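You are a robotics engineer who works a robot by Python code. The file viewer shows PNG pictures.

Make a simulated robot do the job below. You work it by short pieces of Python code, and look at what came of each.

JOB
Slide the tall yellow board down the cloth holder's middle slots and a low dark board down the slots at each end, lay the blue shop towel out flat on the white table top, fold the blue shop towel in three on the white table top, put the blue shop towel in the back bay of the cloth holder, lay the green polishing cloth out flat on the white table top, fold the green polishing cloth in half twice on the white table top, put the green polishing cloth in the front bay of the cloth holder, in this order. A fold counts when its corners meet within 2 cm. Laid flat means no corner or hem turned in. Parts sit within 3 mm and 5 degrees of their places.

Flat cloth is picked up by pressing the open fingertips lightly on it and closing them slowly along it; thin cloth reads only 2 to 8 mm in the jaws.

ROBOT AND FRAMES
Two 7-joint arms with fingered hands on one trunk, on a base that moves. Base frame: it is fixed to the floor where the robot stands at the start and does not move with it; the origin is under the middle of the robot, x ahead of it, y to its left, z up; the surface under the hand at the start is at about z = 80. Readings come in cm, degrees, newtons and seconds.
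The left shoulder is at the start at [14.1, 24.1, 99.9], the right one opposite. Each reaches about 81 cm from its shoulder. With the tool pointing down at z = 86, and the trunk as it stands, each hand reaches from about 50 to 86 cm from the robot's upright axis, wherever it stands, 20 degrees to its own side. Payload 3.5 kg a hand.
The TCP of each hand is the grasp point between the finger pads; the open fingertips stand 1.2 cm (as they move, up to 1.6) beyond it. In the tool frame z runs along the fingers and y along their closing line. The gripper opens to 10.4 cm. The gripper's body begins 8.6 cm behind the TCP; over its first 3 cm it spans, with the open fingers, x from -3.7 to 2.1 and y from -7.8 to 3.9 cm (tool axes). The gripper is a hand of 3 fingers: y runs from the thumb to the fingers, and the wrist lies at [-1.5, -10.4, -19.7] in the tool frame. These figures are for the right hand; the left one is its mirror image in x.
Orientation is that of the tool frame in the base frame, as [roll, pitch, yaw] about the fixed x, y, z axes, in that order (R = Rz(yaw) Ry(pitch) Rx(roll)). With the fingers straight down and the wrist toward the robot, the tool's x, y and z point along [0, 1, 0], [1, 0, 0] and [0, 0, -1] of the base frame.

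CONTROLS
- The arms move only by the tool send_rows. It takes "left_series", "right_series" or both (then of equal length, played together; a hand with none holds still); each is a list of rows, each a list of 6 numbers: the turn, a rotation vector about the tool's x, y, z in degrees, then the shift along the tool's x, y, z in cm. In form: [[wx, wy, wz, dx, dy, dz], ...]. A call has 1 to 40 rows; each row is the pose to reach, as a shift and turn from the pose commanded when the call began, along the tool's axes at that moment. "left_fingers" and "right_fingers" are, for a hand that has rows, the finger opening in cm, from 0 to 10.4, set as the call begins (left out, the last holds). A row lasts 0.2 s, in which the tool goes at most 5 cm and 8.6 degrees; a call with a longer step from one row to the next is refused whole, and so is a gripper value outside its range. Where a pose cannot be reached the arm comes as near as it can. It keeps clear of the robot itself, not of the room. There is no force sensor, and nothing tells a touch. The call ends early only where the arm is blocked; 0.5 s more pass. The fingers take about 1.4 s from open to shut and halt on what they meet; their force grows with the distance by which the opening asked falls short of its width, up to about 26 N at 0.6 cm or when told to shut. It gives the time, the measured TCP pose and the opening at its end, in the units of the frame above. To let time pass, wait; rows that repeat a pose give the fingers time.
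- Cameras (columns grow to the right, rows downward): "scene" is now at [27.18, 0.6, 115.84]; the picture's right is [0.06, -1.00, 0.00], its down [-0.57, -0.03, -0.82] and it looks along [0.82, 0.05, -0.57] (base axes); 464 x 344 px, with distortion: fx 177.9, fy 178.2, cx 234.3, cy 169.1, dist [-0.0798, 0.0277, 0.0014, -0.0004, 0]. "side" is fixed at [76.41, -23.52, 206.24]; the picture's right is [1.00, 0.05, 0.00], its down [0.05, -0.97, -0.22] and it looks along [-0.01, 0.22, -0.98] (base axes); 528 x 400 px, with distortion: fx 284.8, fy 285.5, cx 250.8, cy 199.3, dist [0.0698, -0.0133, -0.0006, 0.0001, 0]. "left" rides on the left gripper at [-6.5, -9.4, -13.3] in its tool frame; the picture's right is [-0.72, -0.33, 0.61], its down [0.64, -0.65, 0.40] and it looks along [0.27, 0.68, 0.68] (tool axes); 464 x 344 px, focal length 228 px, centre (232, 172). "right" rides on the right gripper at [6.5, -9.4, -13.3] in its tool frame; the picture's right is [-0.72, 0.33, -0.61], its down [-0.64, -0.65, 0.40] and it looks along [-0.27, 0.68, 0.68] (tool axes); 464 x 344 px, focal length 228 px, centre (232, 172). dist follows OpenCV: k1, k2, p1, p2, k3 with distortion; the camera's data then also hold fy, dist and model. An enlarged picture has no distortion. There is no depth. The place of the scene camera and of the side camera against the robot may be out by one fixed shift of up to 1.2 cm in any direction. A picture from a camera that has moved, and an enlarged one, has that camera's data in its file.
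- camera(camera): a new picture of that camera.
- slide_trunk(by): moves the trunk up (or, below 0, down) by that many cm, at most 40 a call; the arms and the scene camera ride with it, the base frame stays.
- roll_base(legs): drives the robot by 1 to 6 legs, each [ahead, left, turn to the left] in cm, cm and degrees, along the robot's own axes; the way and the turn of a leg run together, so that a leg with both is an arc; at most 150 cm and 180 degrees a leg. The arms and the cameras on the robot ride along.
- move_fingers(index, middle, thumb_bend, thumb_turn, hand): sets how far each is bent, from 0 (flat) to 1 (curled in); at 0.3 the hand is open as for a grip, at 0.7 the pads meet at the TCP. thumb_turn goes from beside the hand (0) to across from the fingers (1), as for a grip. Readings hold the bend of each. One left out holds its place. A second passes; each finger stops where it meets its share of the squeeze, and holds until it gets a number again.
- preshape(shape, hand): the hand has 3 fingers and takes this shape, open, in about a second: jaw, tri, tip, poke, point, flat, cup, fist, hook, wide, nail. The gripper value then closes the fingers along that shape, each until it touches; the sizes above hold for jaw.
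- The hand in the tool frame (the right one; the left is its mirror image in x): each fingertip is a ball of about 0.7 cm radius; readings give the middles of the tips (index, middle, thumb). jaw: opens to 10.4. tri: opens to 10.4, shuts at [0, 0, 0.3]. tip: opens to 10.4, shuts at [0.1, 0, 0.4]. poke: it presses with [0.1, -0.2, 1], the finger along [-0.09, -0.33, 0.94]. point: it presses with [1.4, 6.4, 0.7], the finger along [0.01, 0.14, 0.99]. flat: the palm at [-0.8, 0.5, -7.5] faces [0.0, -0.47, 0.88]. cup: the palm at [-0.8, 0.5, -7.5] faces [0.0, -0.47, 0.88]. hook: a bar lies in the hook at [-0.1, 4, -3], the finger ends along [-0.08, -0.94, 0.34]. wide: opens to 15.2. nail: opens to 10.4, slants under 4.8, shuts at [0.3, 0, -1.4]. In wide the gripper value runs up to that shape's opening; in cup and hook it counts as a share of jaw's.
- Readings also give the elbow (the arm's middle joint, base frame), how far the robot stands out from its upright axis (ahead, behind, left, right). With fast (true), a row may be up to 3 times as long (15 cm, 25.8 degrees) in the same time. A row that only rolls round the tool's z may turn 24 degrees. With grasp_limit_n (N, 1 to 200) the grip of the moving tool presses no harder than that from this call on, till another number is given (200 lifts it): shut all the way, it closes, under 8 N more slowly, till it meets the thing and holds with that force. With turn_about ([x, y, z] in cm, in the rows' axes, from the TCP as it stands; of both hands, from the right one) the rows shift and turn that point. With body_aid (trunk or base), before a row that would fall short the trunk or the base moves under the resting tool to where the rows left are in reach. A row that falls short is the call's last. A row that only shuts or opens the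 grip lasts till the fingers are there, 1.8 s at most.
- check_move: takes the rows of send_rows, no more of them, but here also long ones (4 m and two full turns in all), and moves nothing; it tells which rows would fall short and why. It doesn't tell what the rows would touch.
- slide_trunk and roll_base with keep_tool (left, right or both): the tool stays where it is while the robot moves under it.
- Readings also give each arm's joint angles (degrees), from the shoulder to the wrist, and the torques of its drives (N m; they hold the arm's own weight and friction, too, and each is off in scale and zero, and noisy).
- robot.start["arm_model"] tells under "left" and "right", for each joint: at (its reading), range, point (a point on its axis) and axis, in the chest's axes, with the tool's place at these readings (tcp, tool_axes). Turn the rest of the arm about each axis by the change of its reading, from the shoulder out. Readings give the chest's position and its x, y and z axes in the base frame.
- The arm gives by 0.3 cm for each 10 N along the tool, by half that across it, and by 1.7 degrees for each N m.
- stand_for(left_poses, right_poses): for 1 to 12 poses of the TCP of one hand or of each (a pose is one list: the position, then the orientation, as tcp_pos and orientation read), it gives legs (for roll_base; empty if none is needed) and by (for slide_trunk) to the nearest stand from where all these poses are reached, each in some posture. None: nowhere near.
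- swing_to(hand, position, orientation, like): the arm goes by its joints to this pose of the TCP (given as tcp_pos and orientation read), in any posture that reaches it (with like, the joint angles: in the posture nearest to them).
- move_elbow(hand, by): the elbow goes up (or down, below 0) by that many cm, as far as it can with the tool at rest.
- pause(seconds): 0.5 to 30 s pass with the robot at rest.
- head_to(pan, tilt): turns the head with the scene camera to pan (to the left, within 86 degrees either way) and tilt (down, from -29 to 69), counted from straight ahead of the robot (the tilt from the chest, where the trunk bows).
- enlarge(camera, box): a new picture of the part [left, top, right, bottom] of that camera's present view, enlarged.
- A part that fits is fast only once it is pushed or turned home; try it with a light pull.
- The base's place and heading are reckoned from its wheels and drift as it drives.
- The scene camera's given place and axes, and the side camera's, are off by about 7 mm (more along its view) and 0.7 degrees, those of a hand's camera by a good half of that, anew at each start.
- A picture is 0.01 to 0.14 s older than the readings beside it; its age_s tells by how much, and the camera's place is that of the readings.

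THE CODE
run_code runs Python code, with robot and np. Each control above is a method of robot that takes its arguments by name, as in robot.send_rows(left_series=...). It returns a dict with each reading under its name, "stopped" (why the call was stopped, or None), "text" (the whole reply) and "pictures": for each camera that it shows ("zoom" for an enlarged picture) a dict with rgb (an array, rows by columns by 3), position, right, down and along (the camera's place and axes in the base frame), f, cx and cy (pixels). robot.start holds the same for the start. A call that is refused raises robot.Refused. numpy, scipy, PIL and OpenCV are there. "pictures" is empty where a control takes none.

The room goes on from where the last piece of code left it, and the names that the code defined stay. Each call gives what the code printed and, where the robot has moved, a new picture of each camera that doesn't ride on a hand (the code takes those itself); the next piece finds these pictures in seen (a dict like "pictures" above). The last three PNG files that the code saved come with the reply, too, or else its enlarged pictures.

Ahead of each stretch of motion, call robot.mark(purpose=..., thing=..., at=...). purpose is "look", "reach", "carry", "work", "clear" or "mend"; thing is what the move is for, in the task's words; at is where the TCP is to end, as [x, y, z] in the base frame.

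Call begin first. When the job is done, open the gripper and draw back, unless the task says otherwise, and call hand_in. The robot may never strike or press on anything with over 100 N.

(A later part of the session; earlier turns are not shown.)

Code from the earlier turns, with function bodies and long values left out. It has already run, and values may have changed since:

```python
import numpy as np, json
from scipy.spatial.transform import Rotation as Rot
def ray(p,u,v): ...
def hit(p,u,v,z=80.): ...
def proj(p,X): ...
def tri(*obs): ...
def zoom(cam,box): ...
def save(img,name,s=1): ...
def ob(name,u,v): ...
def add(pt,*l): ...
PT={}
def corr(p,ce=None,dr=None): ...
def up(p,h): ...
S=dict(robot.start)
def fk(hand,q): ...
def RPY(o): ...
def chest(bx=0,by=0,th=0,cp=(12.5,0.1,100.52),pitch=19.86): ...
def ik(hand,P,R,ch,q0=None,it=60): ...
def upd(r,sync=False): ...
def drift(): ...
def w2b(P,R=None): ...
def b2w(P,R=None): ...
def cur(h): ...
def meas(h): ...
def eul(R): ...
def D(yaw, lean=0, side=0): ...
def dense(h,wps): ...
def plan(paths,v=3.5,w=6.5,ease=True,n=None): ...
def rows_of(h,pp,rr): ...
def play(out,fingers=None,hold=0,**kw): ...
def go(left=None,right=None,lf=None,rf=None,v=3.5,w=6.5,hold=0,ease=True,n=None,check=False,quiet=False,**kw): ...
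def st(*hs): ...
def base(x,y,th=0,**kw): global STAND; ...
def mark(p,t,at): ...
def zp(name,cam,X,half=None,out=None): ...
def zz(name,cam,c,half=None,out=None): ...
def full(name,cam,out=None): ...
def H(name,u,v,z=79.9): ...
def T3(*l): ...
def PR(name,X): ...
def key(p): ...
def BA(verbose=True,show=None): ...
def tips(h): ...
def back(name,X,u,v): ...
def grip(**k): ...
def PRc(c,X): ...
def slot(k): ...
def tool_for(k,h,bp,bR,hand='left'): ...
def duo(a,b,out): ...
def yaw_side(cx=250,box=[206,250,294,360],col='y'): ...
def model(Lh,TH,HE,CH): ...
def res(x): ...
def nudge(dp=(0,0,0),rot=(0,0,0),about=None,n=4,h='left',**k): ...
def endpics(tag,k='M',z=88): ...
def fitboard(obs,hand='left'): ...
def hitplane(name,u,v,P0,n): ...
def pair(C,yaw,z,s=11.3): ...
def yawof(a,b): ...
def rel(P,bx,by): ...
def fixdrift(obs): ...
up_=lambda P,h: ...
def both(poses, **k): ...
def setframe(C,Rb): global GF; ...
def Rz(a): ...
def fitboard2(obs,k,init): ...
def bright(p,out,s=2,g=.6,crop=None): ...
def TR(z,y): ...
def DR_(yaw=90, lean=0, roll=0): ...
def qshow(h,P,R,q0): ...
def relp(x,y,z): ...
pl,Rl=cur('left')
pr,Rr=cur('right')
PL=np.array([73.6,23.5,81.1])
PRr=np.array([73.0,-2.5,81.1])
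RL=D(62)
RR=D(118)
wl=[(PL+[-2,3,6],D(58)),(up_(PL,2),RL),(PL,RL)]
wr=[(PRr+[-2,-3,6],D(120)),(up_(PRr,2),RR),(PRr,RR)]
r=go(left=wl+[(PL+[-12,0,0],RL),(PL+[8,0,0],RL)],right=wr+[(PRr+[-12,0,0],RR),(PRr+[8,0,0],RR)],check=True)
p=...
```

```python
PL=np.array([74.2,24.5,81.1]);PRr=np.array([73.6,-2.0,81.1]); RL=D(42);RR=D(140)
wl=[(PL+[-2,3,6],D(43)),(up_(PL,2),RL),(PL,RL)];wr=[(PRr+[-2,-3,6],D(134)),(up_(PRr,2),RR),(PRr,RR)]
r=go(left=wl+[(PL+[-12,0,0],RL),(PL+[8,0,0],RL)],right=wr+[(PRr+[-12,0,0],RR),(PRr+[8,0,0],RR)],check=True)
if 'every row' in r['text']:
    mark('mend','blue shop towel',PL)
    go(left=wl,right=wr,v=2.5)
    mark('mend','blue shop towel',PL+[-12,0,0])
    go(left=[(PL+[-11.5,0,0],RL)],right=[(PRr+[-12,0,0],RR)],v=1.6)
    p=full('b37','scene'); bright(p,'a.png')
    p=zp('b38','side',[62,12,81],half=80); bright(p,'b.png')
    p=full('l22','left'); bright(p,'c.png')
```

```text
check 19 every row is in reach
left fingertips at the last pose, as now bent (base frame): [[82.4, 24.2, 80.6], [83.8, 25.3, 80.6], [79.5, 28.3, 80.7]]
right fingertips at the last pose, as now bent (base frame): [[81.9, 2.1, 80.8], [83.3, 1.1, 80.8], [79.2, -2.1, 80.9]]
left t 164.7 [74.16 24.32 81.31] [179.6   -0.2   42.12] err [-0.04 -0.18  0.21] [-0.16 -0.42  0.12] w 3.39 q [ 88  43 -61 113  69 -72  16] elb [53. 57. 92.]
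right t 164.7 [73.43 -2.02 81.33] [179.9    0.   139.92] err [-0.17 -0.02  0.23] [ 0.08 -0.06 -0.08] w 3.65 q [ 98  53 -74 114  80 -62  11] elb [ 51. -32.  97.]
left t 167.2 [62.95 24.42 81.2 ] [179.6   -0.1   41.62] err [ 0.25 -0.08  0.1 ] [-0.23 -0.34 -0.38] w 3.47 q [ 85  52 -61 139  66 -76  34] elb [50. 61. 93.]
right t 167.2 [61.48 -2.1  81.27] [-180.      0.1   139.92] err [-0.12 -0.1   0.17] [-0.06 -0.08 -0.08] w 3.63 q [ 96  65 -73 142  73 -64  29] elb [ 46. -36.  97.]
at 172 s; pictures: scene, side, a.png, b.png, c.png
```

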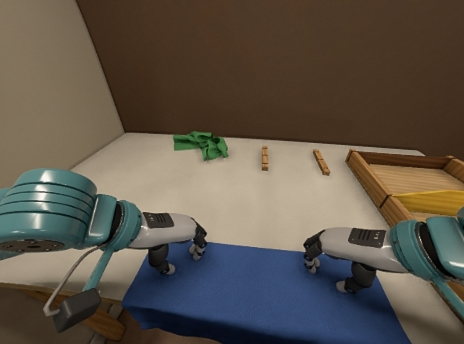

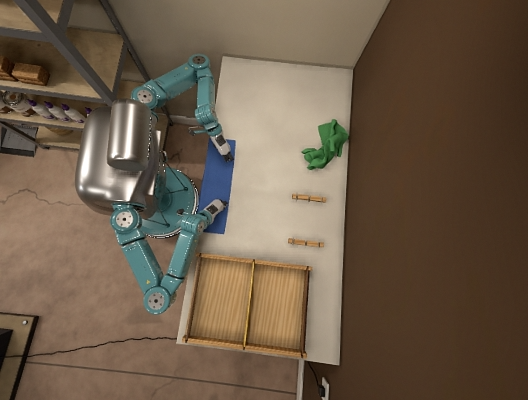

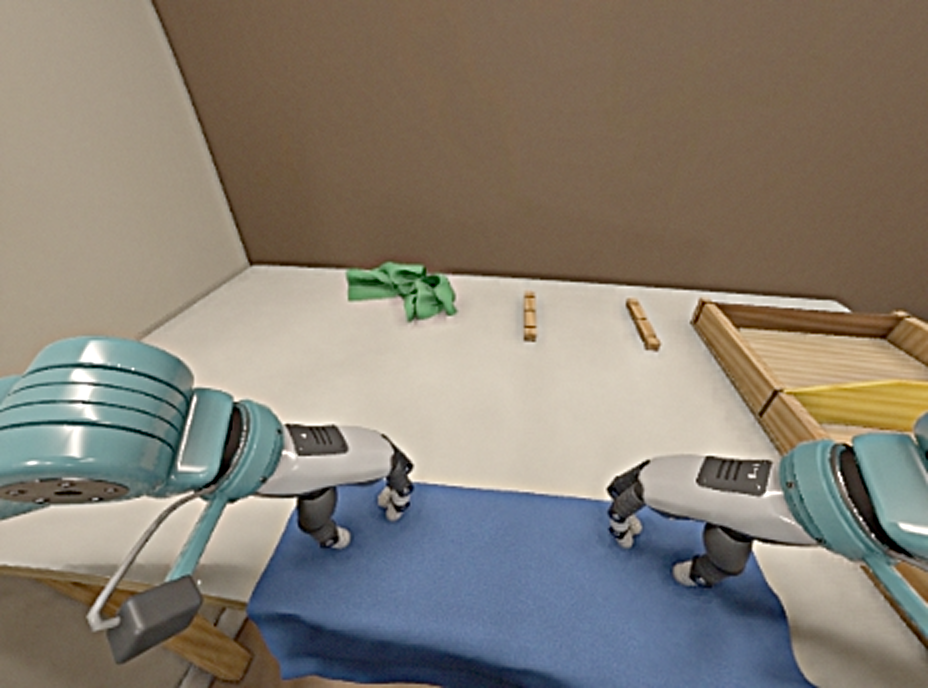

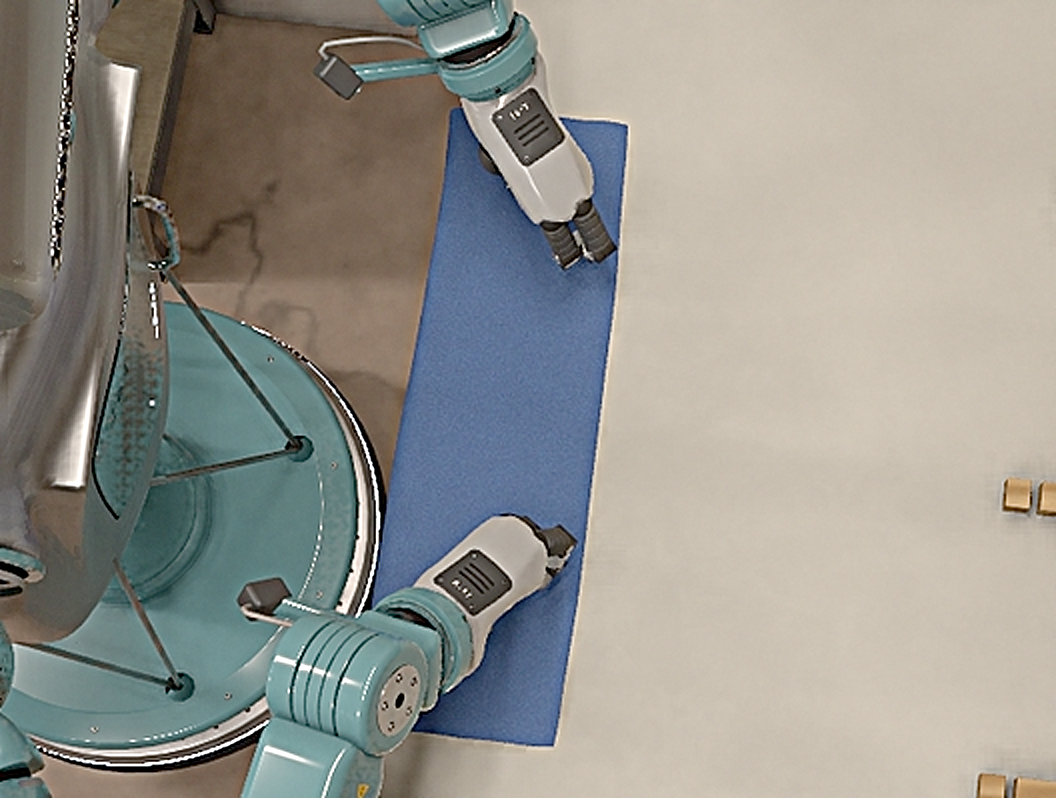

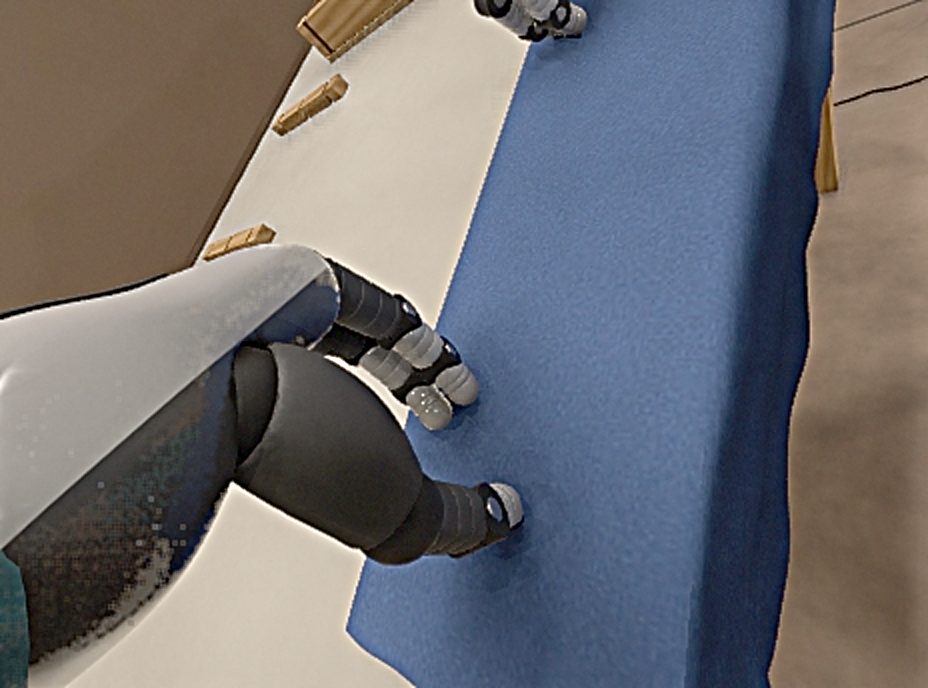

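```python
mark('work','blue shop towel',PL+[5.5,0,0])
go(left=[(PL+[5.3,0,0],RL)],right=[(PRr+[6.0,0,0],RR)],v=1.8)
mark('clear','blue shop towel',PL+[6,6,9])
go(left=[(PL+[5.3,0,2.5],RL),([81,33,90],D(15))],right=[(PRr+[6,0,2.5],RR),([72,-4,92],D(150))],v=2.5)
p=zp('b39','scene',[70,11,81],half=170); bright(p,'a.png')
p=zp('b40','side',[72,11,81],half=80); bright(p,'b.png')
```

```text
left t 174.9 [79.49 24.5  81.3 ] [179.7   -0.2   41.62] err [-0.01 -0.    0.2 ] [-0.09 -0.35 -0.38] w 3.55 q [ 90  37 -61  98  72 -71   7] elb [55. 55. 93.]
right t 174.9 [79.35 -1.9  81.24] [-179.8     0.1   139.82] err [-0.25  0.1   0.14] [-0.22  0.05 -0.18] w 3.56 q [100  46 -74  98  83 -62   1] elb [ 54. -29.  97.]
left t 177.1 [81.06 33.06 89.95] [179.8   -0.1   15.02] err [ 0.06  0.06 -0.05] [-0.17 -0.15  0.02] w 3.65 q [100  38 -53  75  98 -89 -38] elb [56. 56. 98.]
right t 177.1 [71.92 -3.95 92.12] [180.     0.2  150.22] err [-0.08  0.05  0.12] [-0.1  -0.17  0.22] w 3.58 q [109  54 -66 109 100 -75  -4] elb [ 51. -32. 101.]
at 177 s; pictures: scene, side, a.png, b.png
```

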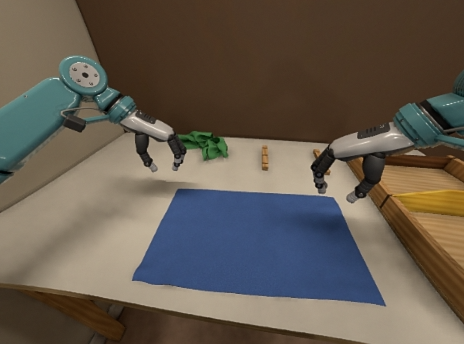

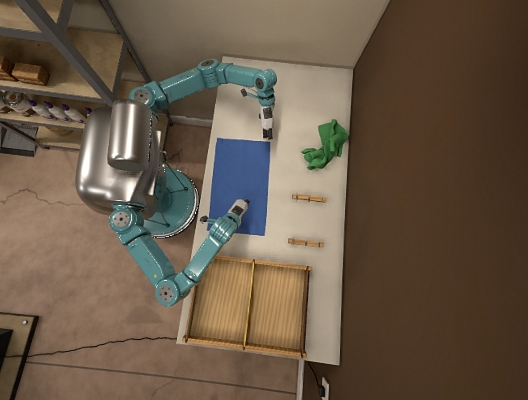

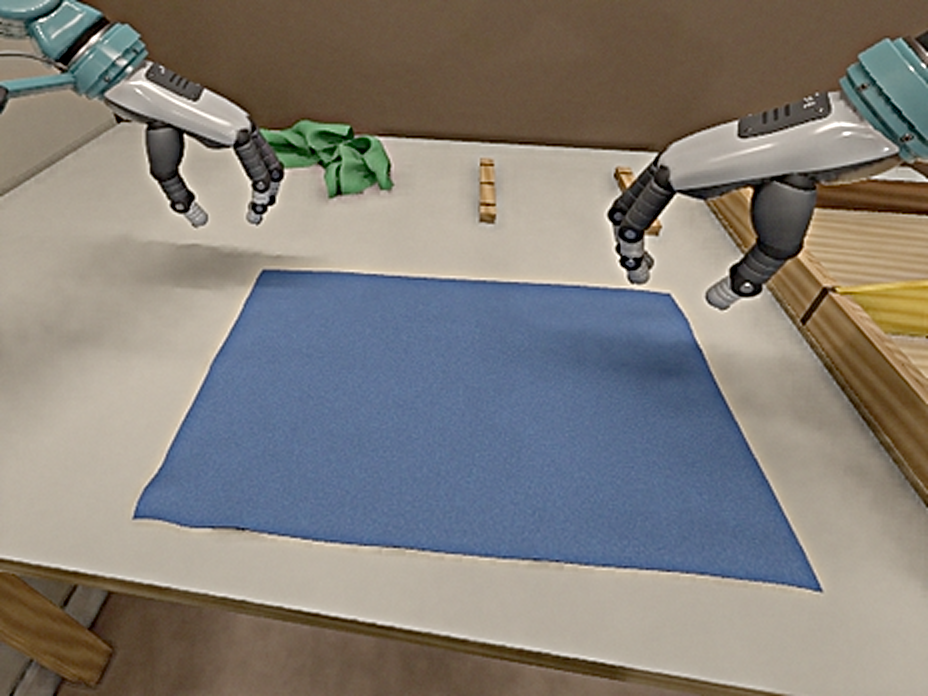

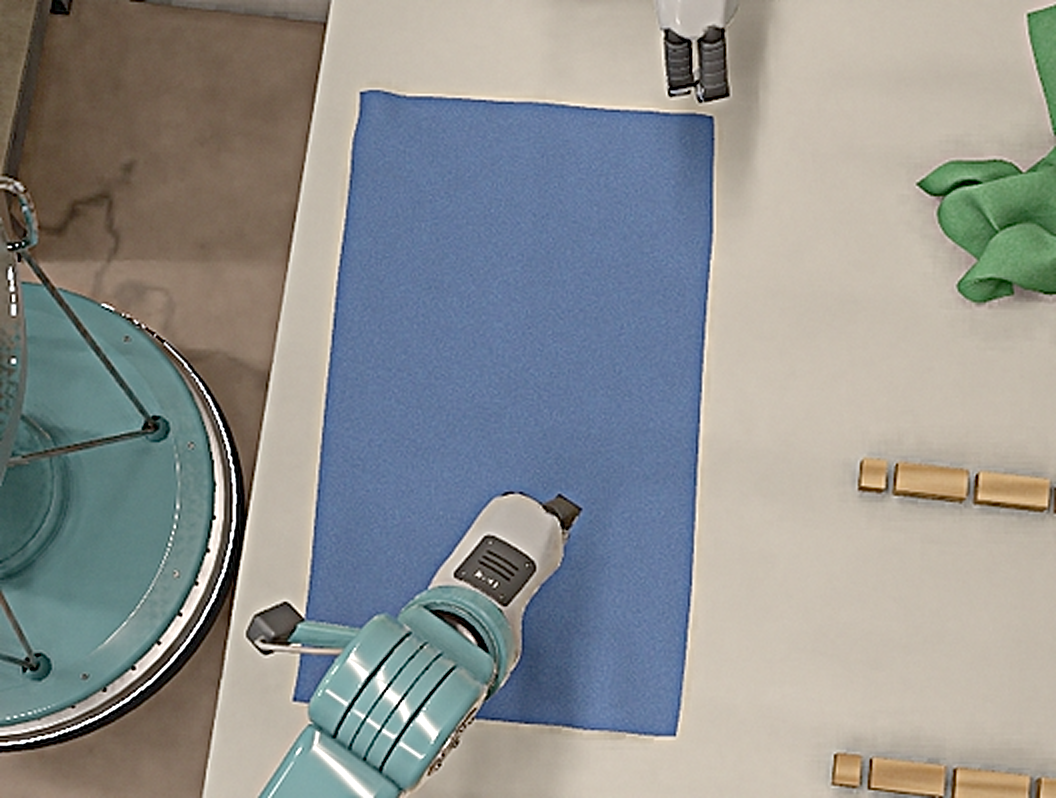

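```python
zp('k3','scene',[99,-3,81],half=48,out='a.png');zp('k4','scene',PT['LM'],out='b.png')
print(PR('k3',PT['K1']),PR('k3',PT['K2']),PR('k4',PT['LM']))
cs=[(360,92),(714,117),(677,736),(293,700)]; cc=[(133,517),(262,270),(670,293),(823,591)]
for a_,b_ in zip(cs,cc): print(H('b40',*a_,80.3),H('b39',*b_,80.3),T3(('b40',*a_),('b39',*b_)))
```

```text
[[167.11 422.6 ]] [[222.71 426.43]] [[463.46 344.04]]
[58.74 33.17 80.3 ] [58.84 33.29 80.3 ] (array([58.76, 33.12, 80.51]), [0.04281670673691663, 0.042816706736911805])
[84.04 32.52 80.3 ] [83.9  32.67 80.3 ] (array([84.05, 32.67, 80.14]), [0.07286924317348971, 0.07286924317348269])
[ 83.05 -11.51  80.3 ] [ 82.98 -11.46  80.3 ] (array([ 83.06, -11.5 ,  80.24]), [0.0033486865654754443, 0.0033486865654618015])
[ 57.53 -10.36  80.3 ] [ 57.47 -10.35  80.3 ] (array([ 57.5 , -10.37,  80.25]), [0.0225488585963856, 0.02254885859639051])
at 177 s; pictures: a.png, b.png
```

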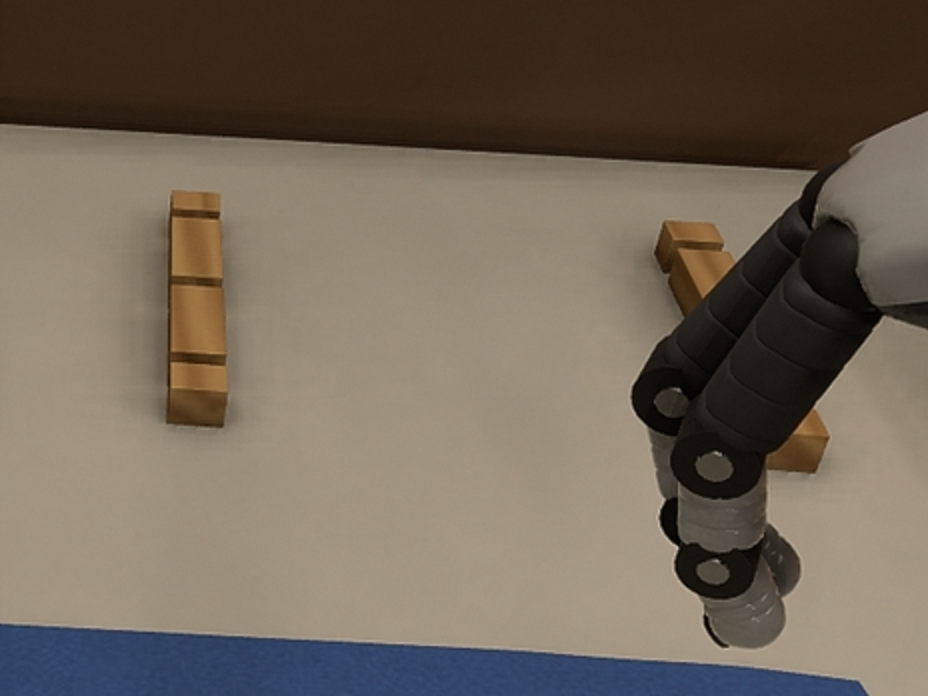

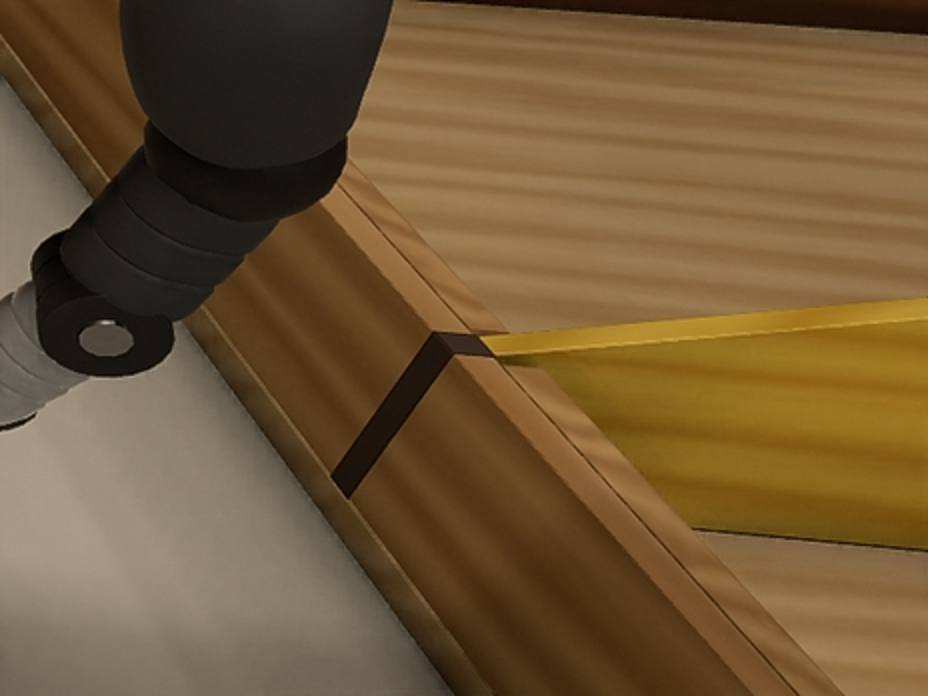

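```python
fixdrift([('K1','k3',167,423),('K2','k3',223,427),('LM','k4',465,345)])
NL=np.array([58.75,33.15,0]);FL=np.array([84.05,32.6,0]);FR=np.array([83.05,-11.5,0]);NR=np.array([57.5,-10.4,0])
sv=(NR+FR-NL-FL);sv/=np.linalg.norm(sv); tv=np.array([-sv[1],sv[0],0]); print(sv,tv)
GL=NL+(sv+tv)/2**.5*2.6+[0,0,81.05]; GR=FL+(sv-tv)/2**.5*3.1+[0,0,81.05]
RL=D(43.5);RR=D(133.5)
arc=[(.3,1.5),(2.5,4.5),(6.5,8.2),(11.2,10),(16,8.3),(20,5),(22.8,2.2)]
def tilt(R,ax,a): return Rot.from_rotvec(np.array(ax)*np.radians(a)).as_matrix()@R
def foldpath(G,R,sv,arc,amax):
    ax=np.cross([0,0,1],sv)
    return [(G+sv*s_+[0,0,h_],tilt(R,ax,amax*s_/arc[-1][0])) for s_,h_ in arc]
wl=[([68,35,90],D(35)),(up_(GL,4),RL),(GL,RL)]; wr=[([80,14,91],D(140)),(up_(GR,4),RR),(GR,RR)]
r=go(left=wl+foldpath(GL,RL,sv,arc,15),right=wr+foldpath(GR,RR,sv,arc,15),check=True)
print(foldpath(GL,RL,sv,arc,15)[-1])
```

```text
drift [ 0.69 -1.59 -0.8 ] [ 0.3  0.2 -0.1  0.  -0.2  0.   0.   0.  -0. ]
[-0.03 -1.    0.  ] [ 1.   -0.03  0.  ]
check 25 left hand would fall short: row 14, 15 (row 14: joint 4 at its end (1 is at the shoulder); short by 2.8 cm and 0.0 degrees; another posture of the arm reaches the last pose; with body_aid the robot looks for a place from which the rows are in reach)
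left fingertips at the last pose, as now bent (base frame): [[60.4, 8.1, 82.3], [61.6, 9.2, 82.6], [57.3, 11.9, 83.5]]
right fingertips at the last pose, as now bent (base frame): [[81.7, 11.8, 83.5], [82.8, 10.6, 83.3], [78.5, 7.9, 82.6]]
(array([59.96,  8.47, 83.25]), array([[ 0.72,  0.69,  0.01],
       [ 0.66, -0.7 ,  0.26],
       [ 0.18, -0.18, -0.97]]))
at 177 s; pictures: scene, side
```

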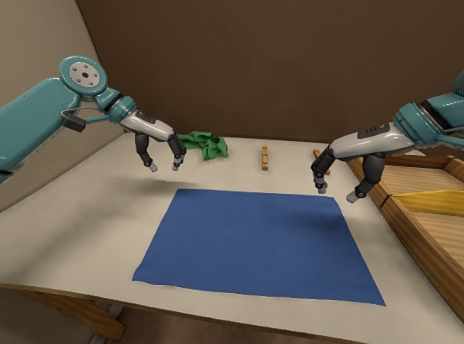

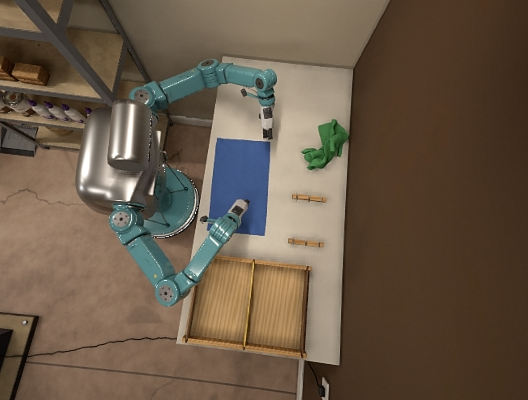

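```python
RL=D(20); GL=NL+sv*2.25+tv*1.9+[0,0,81.05]
wl=[([68,35,90],D(18)),(up_(GL,4),RL),(GL,RL)]
r=go(left=wl+foldpath(GL,RL,sv,arc,15),right=wr+foldpath(GR,RR,sv,arc,15),check=True)
if 'every row' in r['text']:
    mark('reach','blue shop towel',GL)
    go(left=wl,right=wr,lf=2.5,rf=2.5,v=3)
    print(tips('left'),tips('right'))
    p=zp('l23','left',GL,half=70); bright(p,'a.png');p=zp('r23','right',GR,half=70); bright(p,'b.png')
```

```text
check 25 every row is in reach
left fingertips at the last pose, as now bent (base frame): [[59.5, 7.4, 82.2], [61.1, 8.0, 82.3], [58.3, 12.1, 83.6]]
right fingertips at the last pose, as now bent (base frame): [[81.7, 11.8, 83.5], [82.8, 10.6, 83.3], [78.5, 7.9, 82.6]]
left t 180.8 [60.54 30.68 81.34] [180.    0.   19.7] err [-0.06 -0.17  0.29] [ 0.   0.  -0.3] w 2.57 q [ 78  68 -53 136  91 -67  -6] elb [42. 66. 95.]
right t 180.8 [81.71 30.51 81.2 ] [179.7  -0.1 133.7] err [-0.1   0.05  0.15] [ 0.28 -0.15  0.2 ] w 2.48 q [110 -12 -88  52  75 -57  25] elb [ 60.   0. 101.]
[[60.63 28.65 80.9 ]
 [62.27 29.26 80.99]
 [59.94 32.64 81.06]] [[82.79 32.37 80.86]
 [83.76 31.05 80.84]
 [80.19 29.11 80.91]]
at 181 s; pictures: scene, side, a.png, b.png
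```

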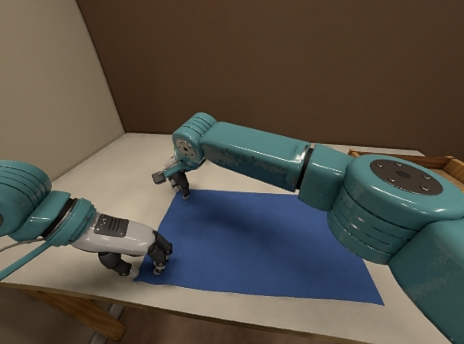

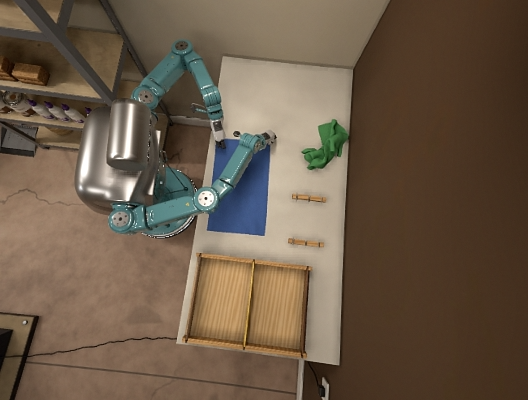

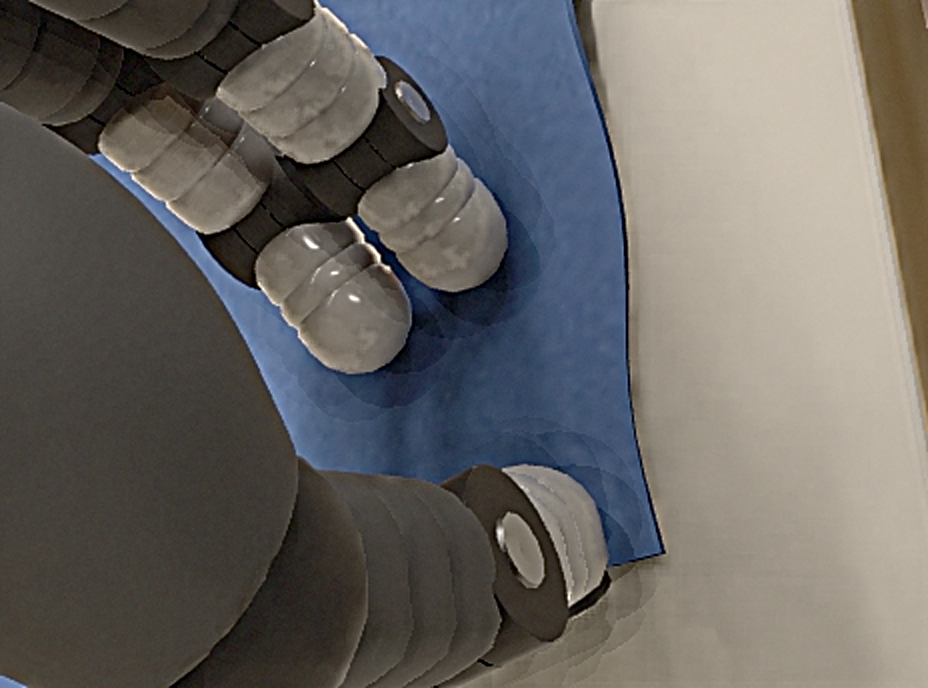

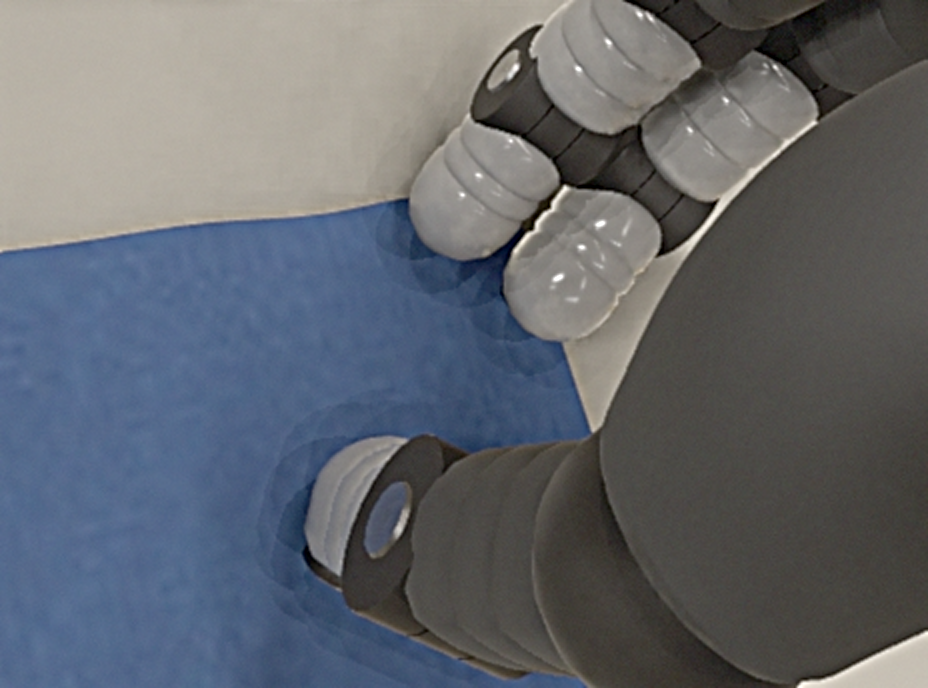

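```python
mark('work','blue shop towel',GL)
grip(left=0,right=0,lim=7.5,n=5); st()
p=zp('l24','left',GL,half=70); bright(p,'a.png');p=zp('r24','right',GR,half=70); bright(p,'b.png')
p=zp('b41','scene',[70,30,81],half=70); bright(p,'c.png')
```

```text
grip {'left': (0.0, [[-0.7, 0.39, 0.44], [1.13, 0.51, 0.39], [0.12, -0.77, 0.47]]), 'right': (0.0, [[0.68, 0.38, 0.37], [-1.1, 0.19, 0.41], [0.08, -1.31, 0.28]])}
left t 182.4 [60.53 30.92 81.4 ] [179.8  -0.3  19.8] err [-0.06  0.07  0.35] [-0.09 -0.35 -0.2 ] w 0.0 q [ 78  68 -53 136  91 -66  -6] elb [42. 66. 95.]
right t 182.4 [81.67 30.55 81.36] [179.8  -0.2 133.7] err [-0.14  0.09  0.31] [ 0.28 -0.01  0.2 ] w 0.0 q [110 -12 -88  52  75 -57  25] elb [ 60.   0. 101.]
at 183 s; pictures: scene, side, a.png, b.png, c.png
```

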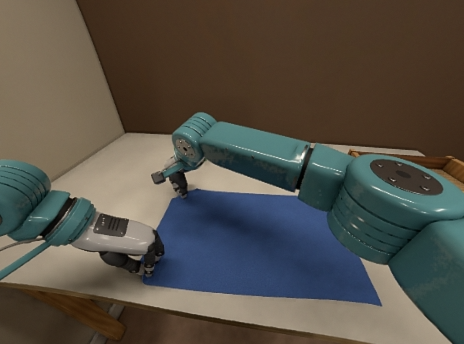

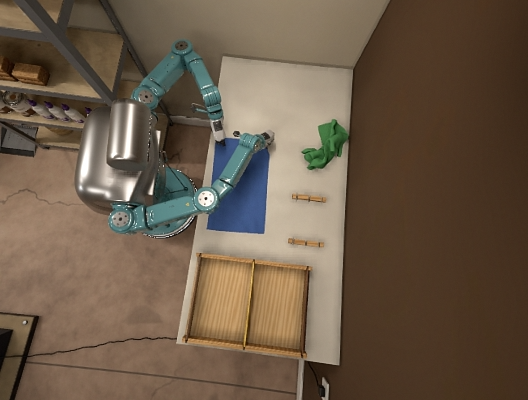

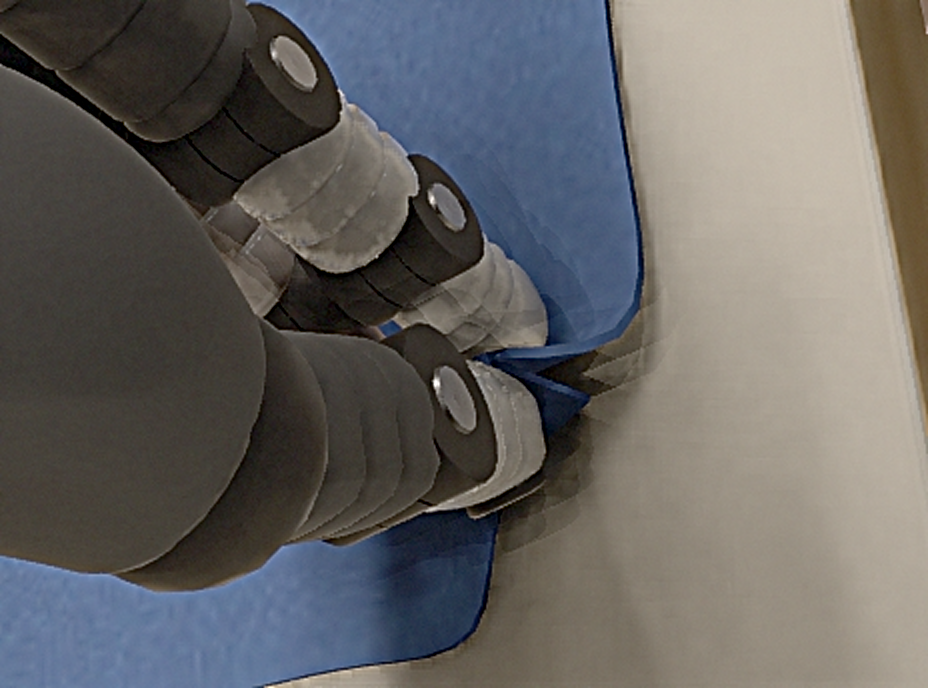

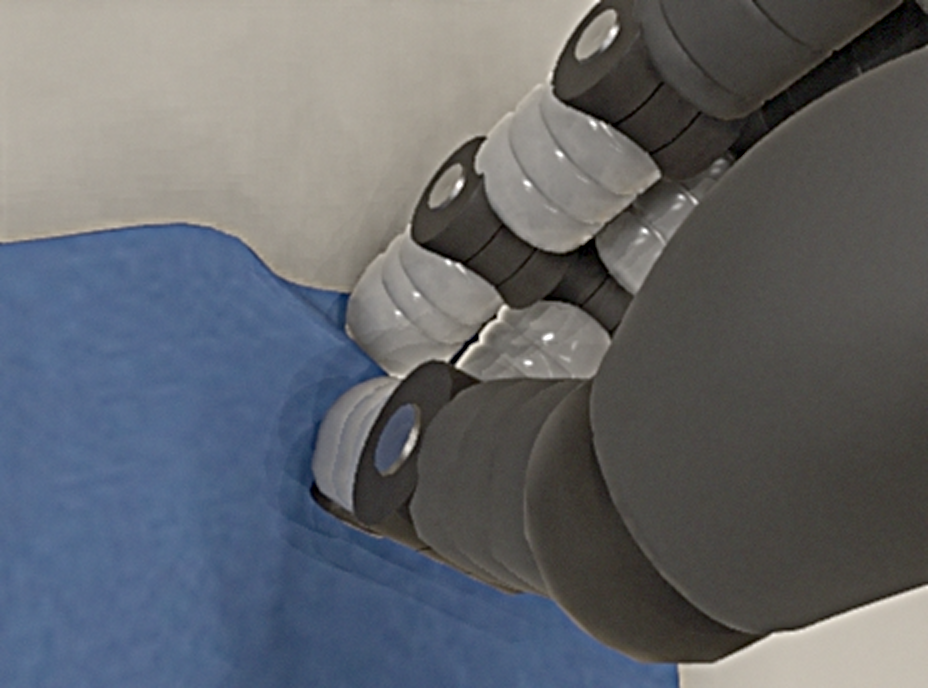

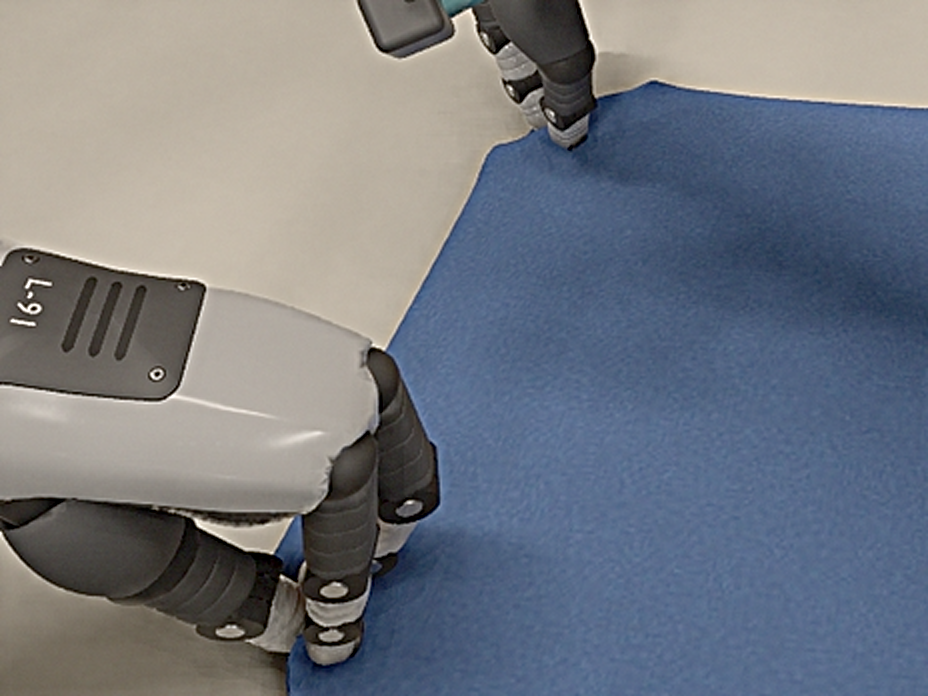

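```python
st()
p=full('c1','scene',out='a.png')
p2=full('c2','right',out='b.png')
p3=full('c3','left',out='c.png')
import inspect
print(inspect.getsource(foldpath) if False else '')
print(GL,GR,sv,arc)
print(S.keys())
```

```text
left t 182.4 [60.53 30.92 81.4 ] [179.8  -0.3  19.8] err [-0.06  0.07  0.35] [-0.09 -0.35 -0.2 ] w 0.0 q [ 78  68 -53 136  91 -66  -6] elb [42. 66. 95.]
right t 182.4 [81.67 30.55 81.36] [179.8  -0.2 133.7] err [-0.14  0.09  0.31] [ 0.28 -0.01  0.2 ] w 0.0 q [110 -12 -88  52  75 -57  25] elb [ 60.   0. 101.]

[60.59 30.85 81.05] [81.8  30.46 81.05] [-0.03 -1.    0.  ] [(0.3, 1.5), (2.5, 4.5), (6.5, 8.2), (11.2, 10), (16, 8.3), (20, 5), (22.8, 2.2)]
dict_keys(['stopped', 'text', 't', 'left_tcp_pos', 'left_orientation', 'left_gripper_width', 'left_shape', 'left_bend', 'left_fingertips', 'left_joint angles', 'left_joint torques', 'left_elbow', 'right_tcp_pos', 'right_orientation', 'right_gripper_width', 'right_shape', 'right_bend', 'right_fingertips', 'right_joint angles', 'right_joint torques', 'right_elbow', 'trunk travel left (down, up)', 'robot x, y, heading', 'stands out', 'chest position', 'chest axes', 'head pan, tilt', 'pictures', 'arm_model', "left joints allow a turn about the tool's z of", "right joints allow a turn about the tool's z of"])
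at 183 s; pictures: a.png, b.png, c.png
```

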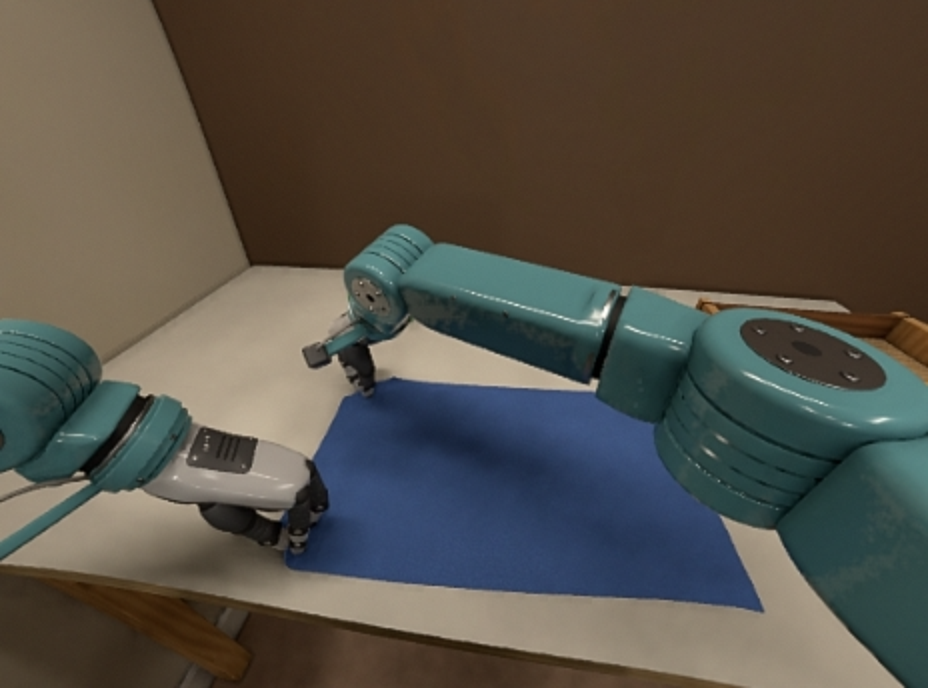

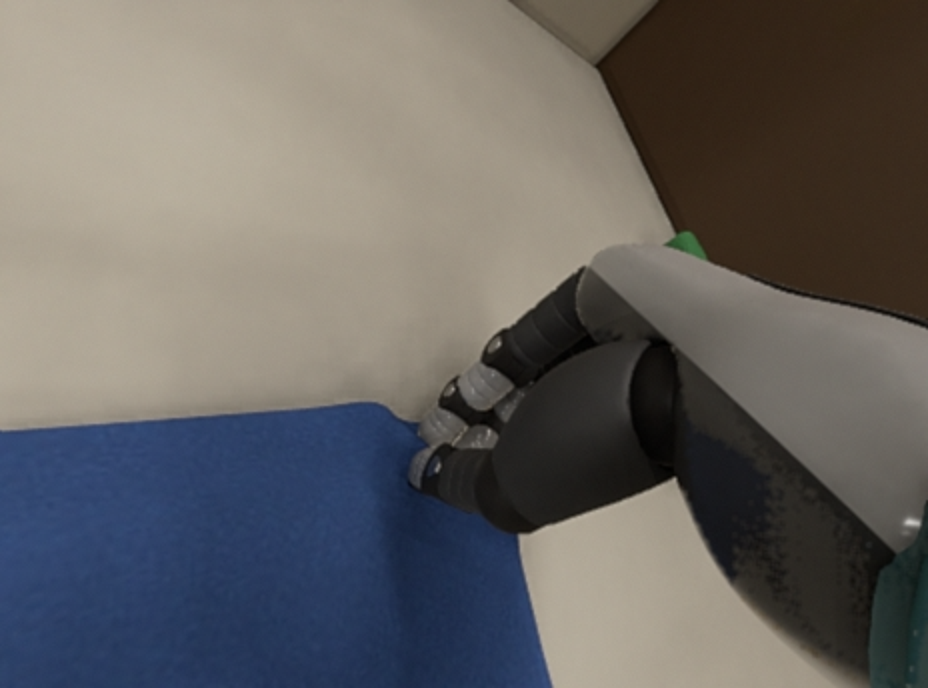

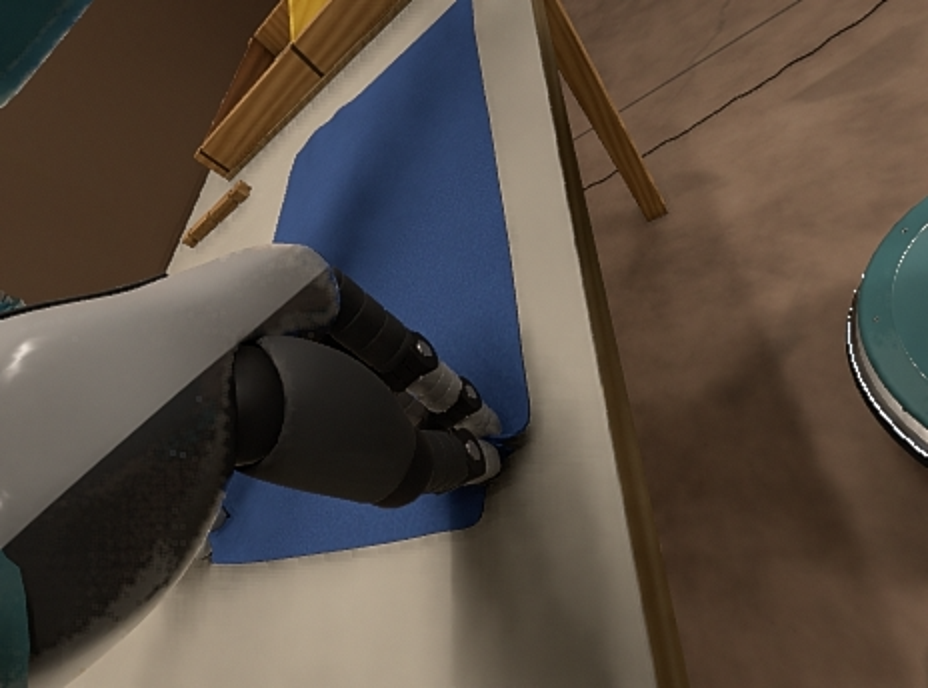

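```python
a=zp('z1','left',np.array([81.8,30.5,81]),half=25,out='a.png')
b=zp('z2','scene',np.array([81.8,30.5,81]),half=22,out='b.png')
c=zp('z3','right',np.array([81.8,30.5,81]),half=35,out='c.png')
print(S['left_gripper_width'],S['right_gripper_width'],S['left_fingertips'],S['right_fingertips'],S['left_bend'],S['right_bend'])
```

```text
0.0 0.0 [[-0.7, 0.39, 0.44], [1.13, 0.51, 0.39], [0.12, -0.77, 0.47]] [[0.68, 0.38, 0.37], [-1.1, 0.19, 0.41], [0.08, -1.31, 0.28]] [0.68, 0.7, 0.7, 1.0] [0.71, 0.71, 0.67, 1.0]
at 183 s; pictures: a.png, b.png, c.png
```

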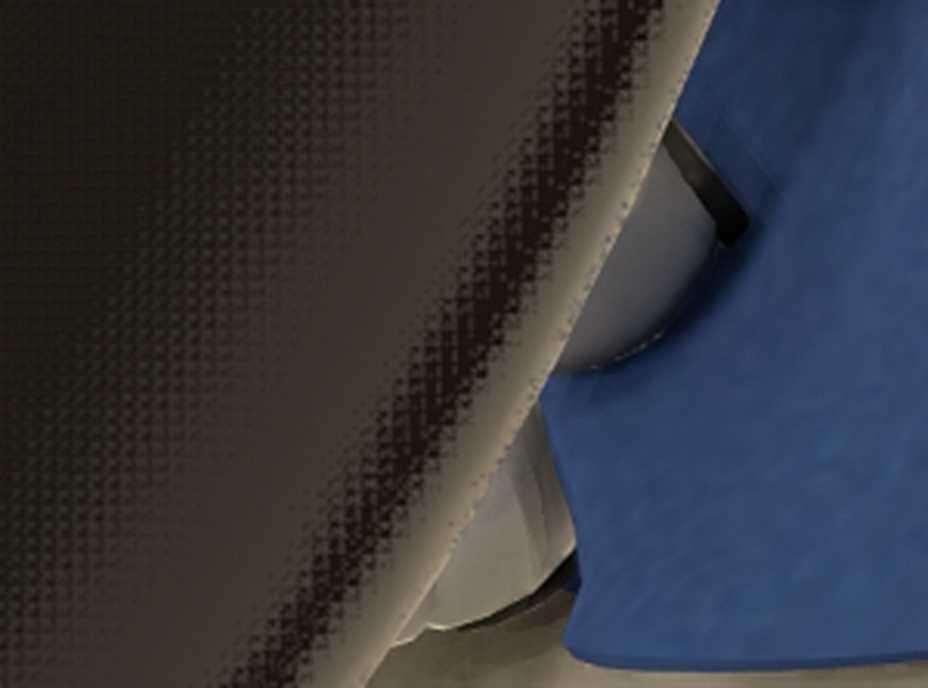

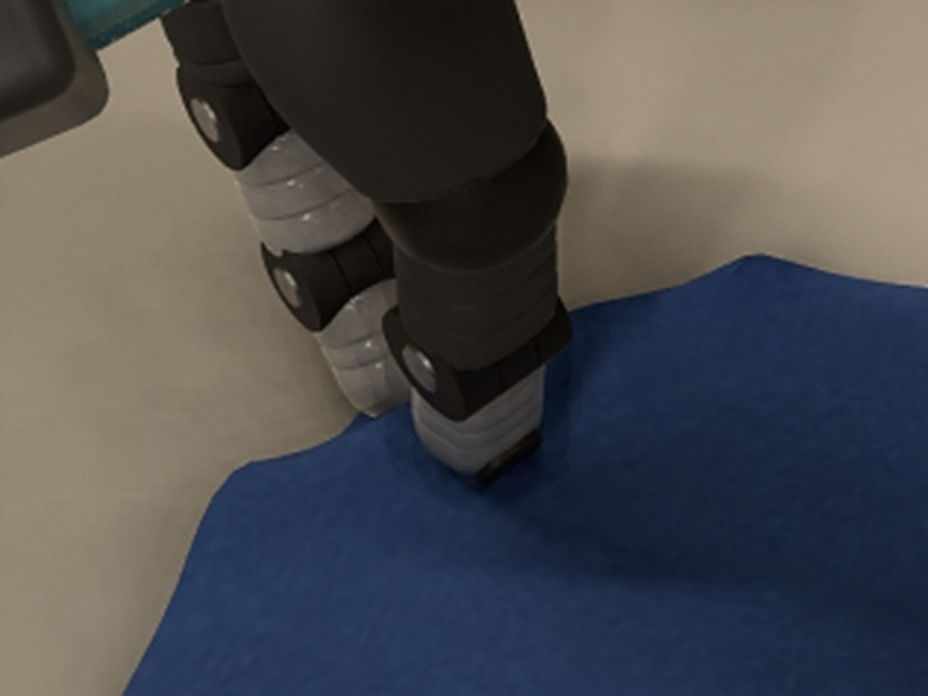

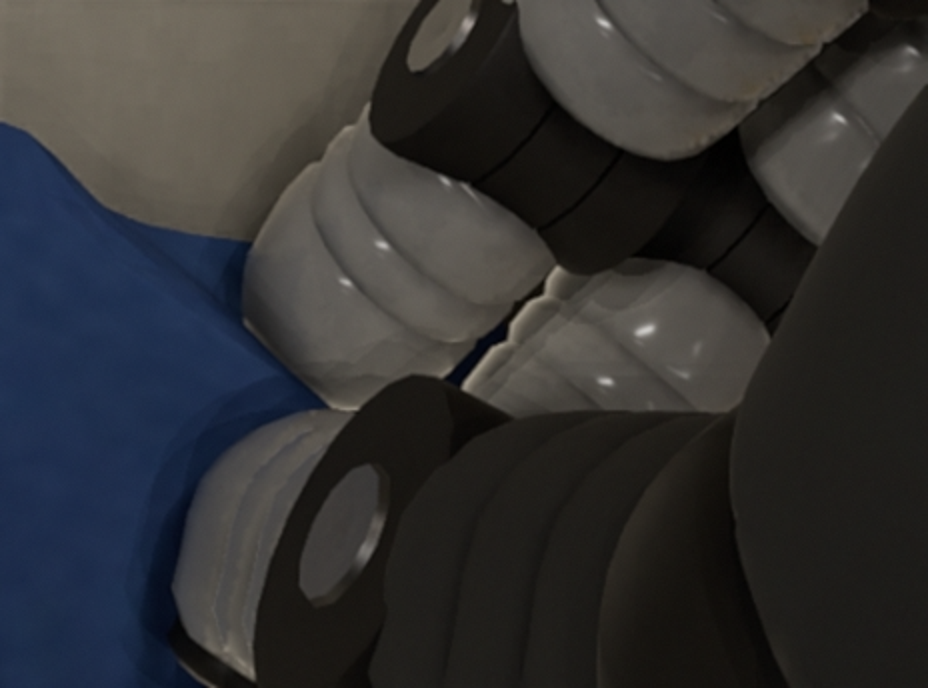

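```python
pl=foldpath(GL,RL,sv,arc,15); pr=foldpath(GR,RR,sv,arc,15)
for a,b in zip(pl,pr): print(np.round(a[0],1),np.round(b[0],1))
mark('work','blue shop towel',pr[-1][0])
r=go(left=pl[:2],right=pr[:2],lf=0,rf=0,v=2.0,grasp_limit_n=18)
st()
p=full('c1','scene',out='a.png')
p2=full('c2','right',out='b.png')
p3=full('c3','left',out='c.png')
```

```text
[60.6 30.6 82.6] [81.8 30.2 82.6]
[60.5 28.4 85.6] [81.7 28.  85.6]
[60.4 24.4 89.2] [81.6 24.  89.2]
[60.3 19.7 91. ] [81.5 19.3 91. ]
[60.2 14.9 89.4] [81.4 14.5 89.4]
[60.1 10.9 86. ] [81.3 10.5 86. ]
[60.   8.1 83.2] [81.2  7.7 83.2]
STOPPED: stopped in row 3 (left hand): the arm was blocked; the commanded pose is now the measured one
t: 183.6
left_tcp_pos: [59.54, 32.38, 81.76]
left_orientation: [179.8, -0.3, 20.3]
left_gripper_width: 0.0
left_shape: jaw
left_bend: [0.69, 0.72, 0.7, 1.0]
left_fingertips: [[-0.41, 0.46, 0.37], [0.98, -0.04, 0.29], [0.19, -0.36, 0.36]]
left_joint angles: [78.6, 67.3, -52.5, 136.0, 91.5, -67.1, -6.1]
left_joint torques: [7.85, 4.32, 4.76, 0.46, 0.52, 0.28, 0.08]
left_elbow: [42.77, 65.62, 94.47]
right_tcp_pos: [80.42, 32.23, 81.64]
right_orientation: [179.8, -0.2, 134.5]
right_gripper_width: 0.0
right_shape: jaw
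right_bend: [0.7, 0.71, 0.68, 1.0]
right_fingertips: [[0.93, 0.18, 0.44], [-1.01,
left t 183.6 [60.68 30.8  81.76] [179.8  -0.3  19.5] err [0. 0. 0.] [0. 0. 0.] w 0.0 q [ 79  67 -52 136  92 -67  -6] elb [43. 66. 94.]
right t 183.6 [81.55 30.36 81.64] [179.8  -0.2 133.7] err [0. 0. 0.] [0. 0. 0.] w 0.0 q [110 -12 -88  53  74 -58  25] elb [ 60.  -0. 101.]
left t 183.6 [60.68 30.8  81.76] [179.8  -0.3  19.5] err [0. 0. 0.] [0. 0. 0.] w 0.0 q [ 79  67 -52 136  92 -67  -6] elb [43. 66. 94.]
right t 183.6 [81.55 30.36 81.64] [179.8  -0.2 133.7] err [0. 0. 0.] [0. 0. 0.] w 0.0 q [110 -12 -88  53  74 -58  25] elb [ 60.  -0. 101.]
at 184 s; pictures: scene, side, a.png, b.png, c.png
```

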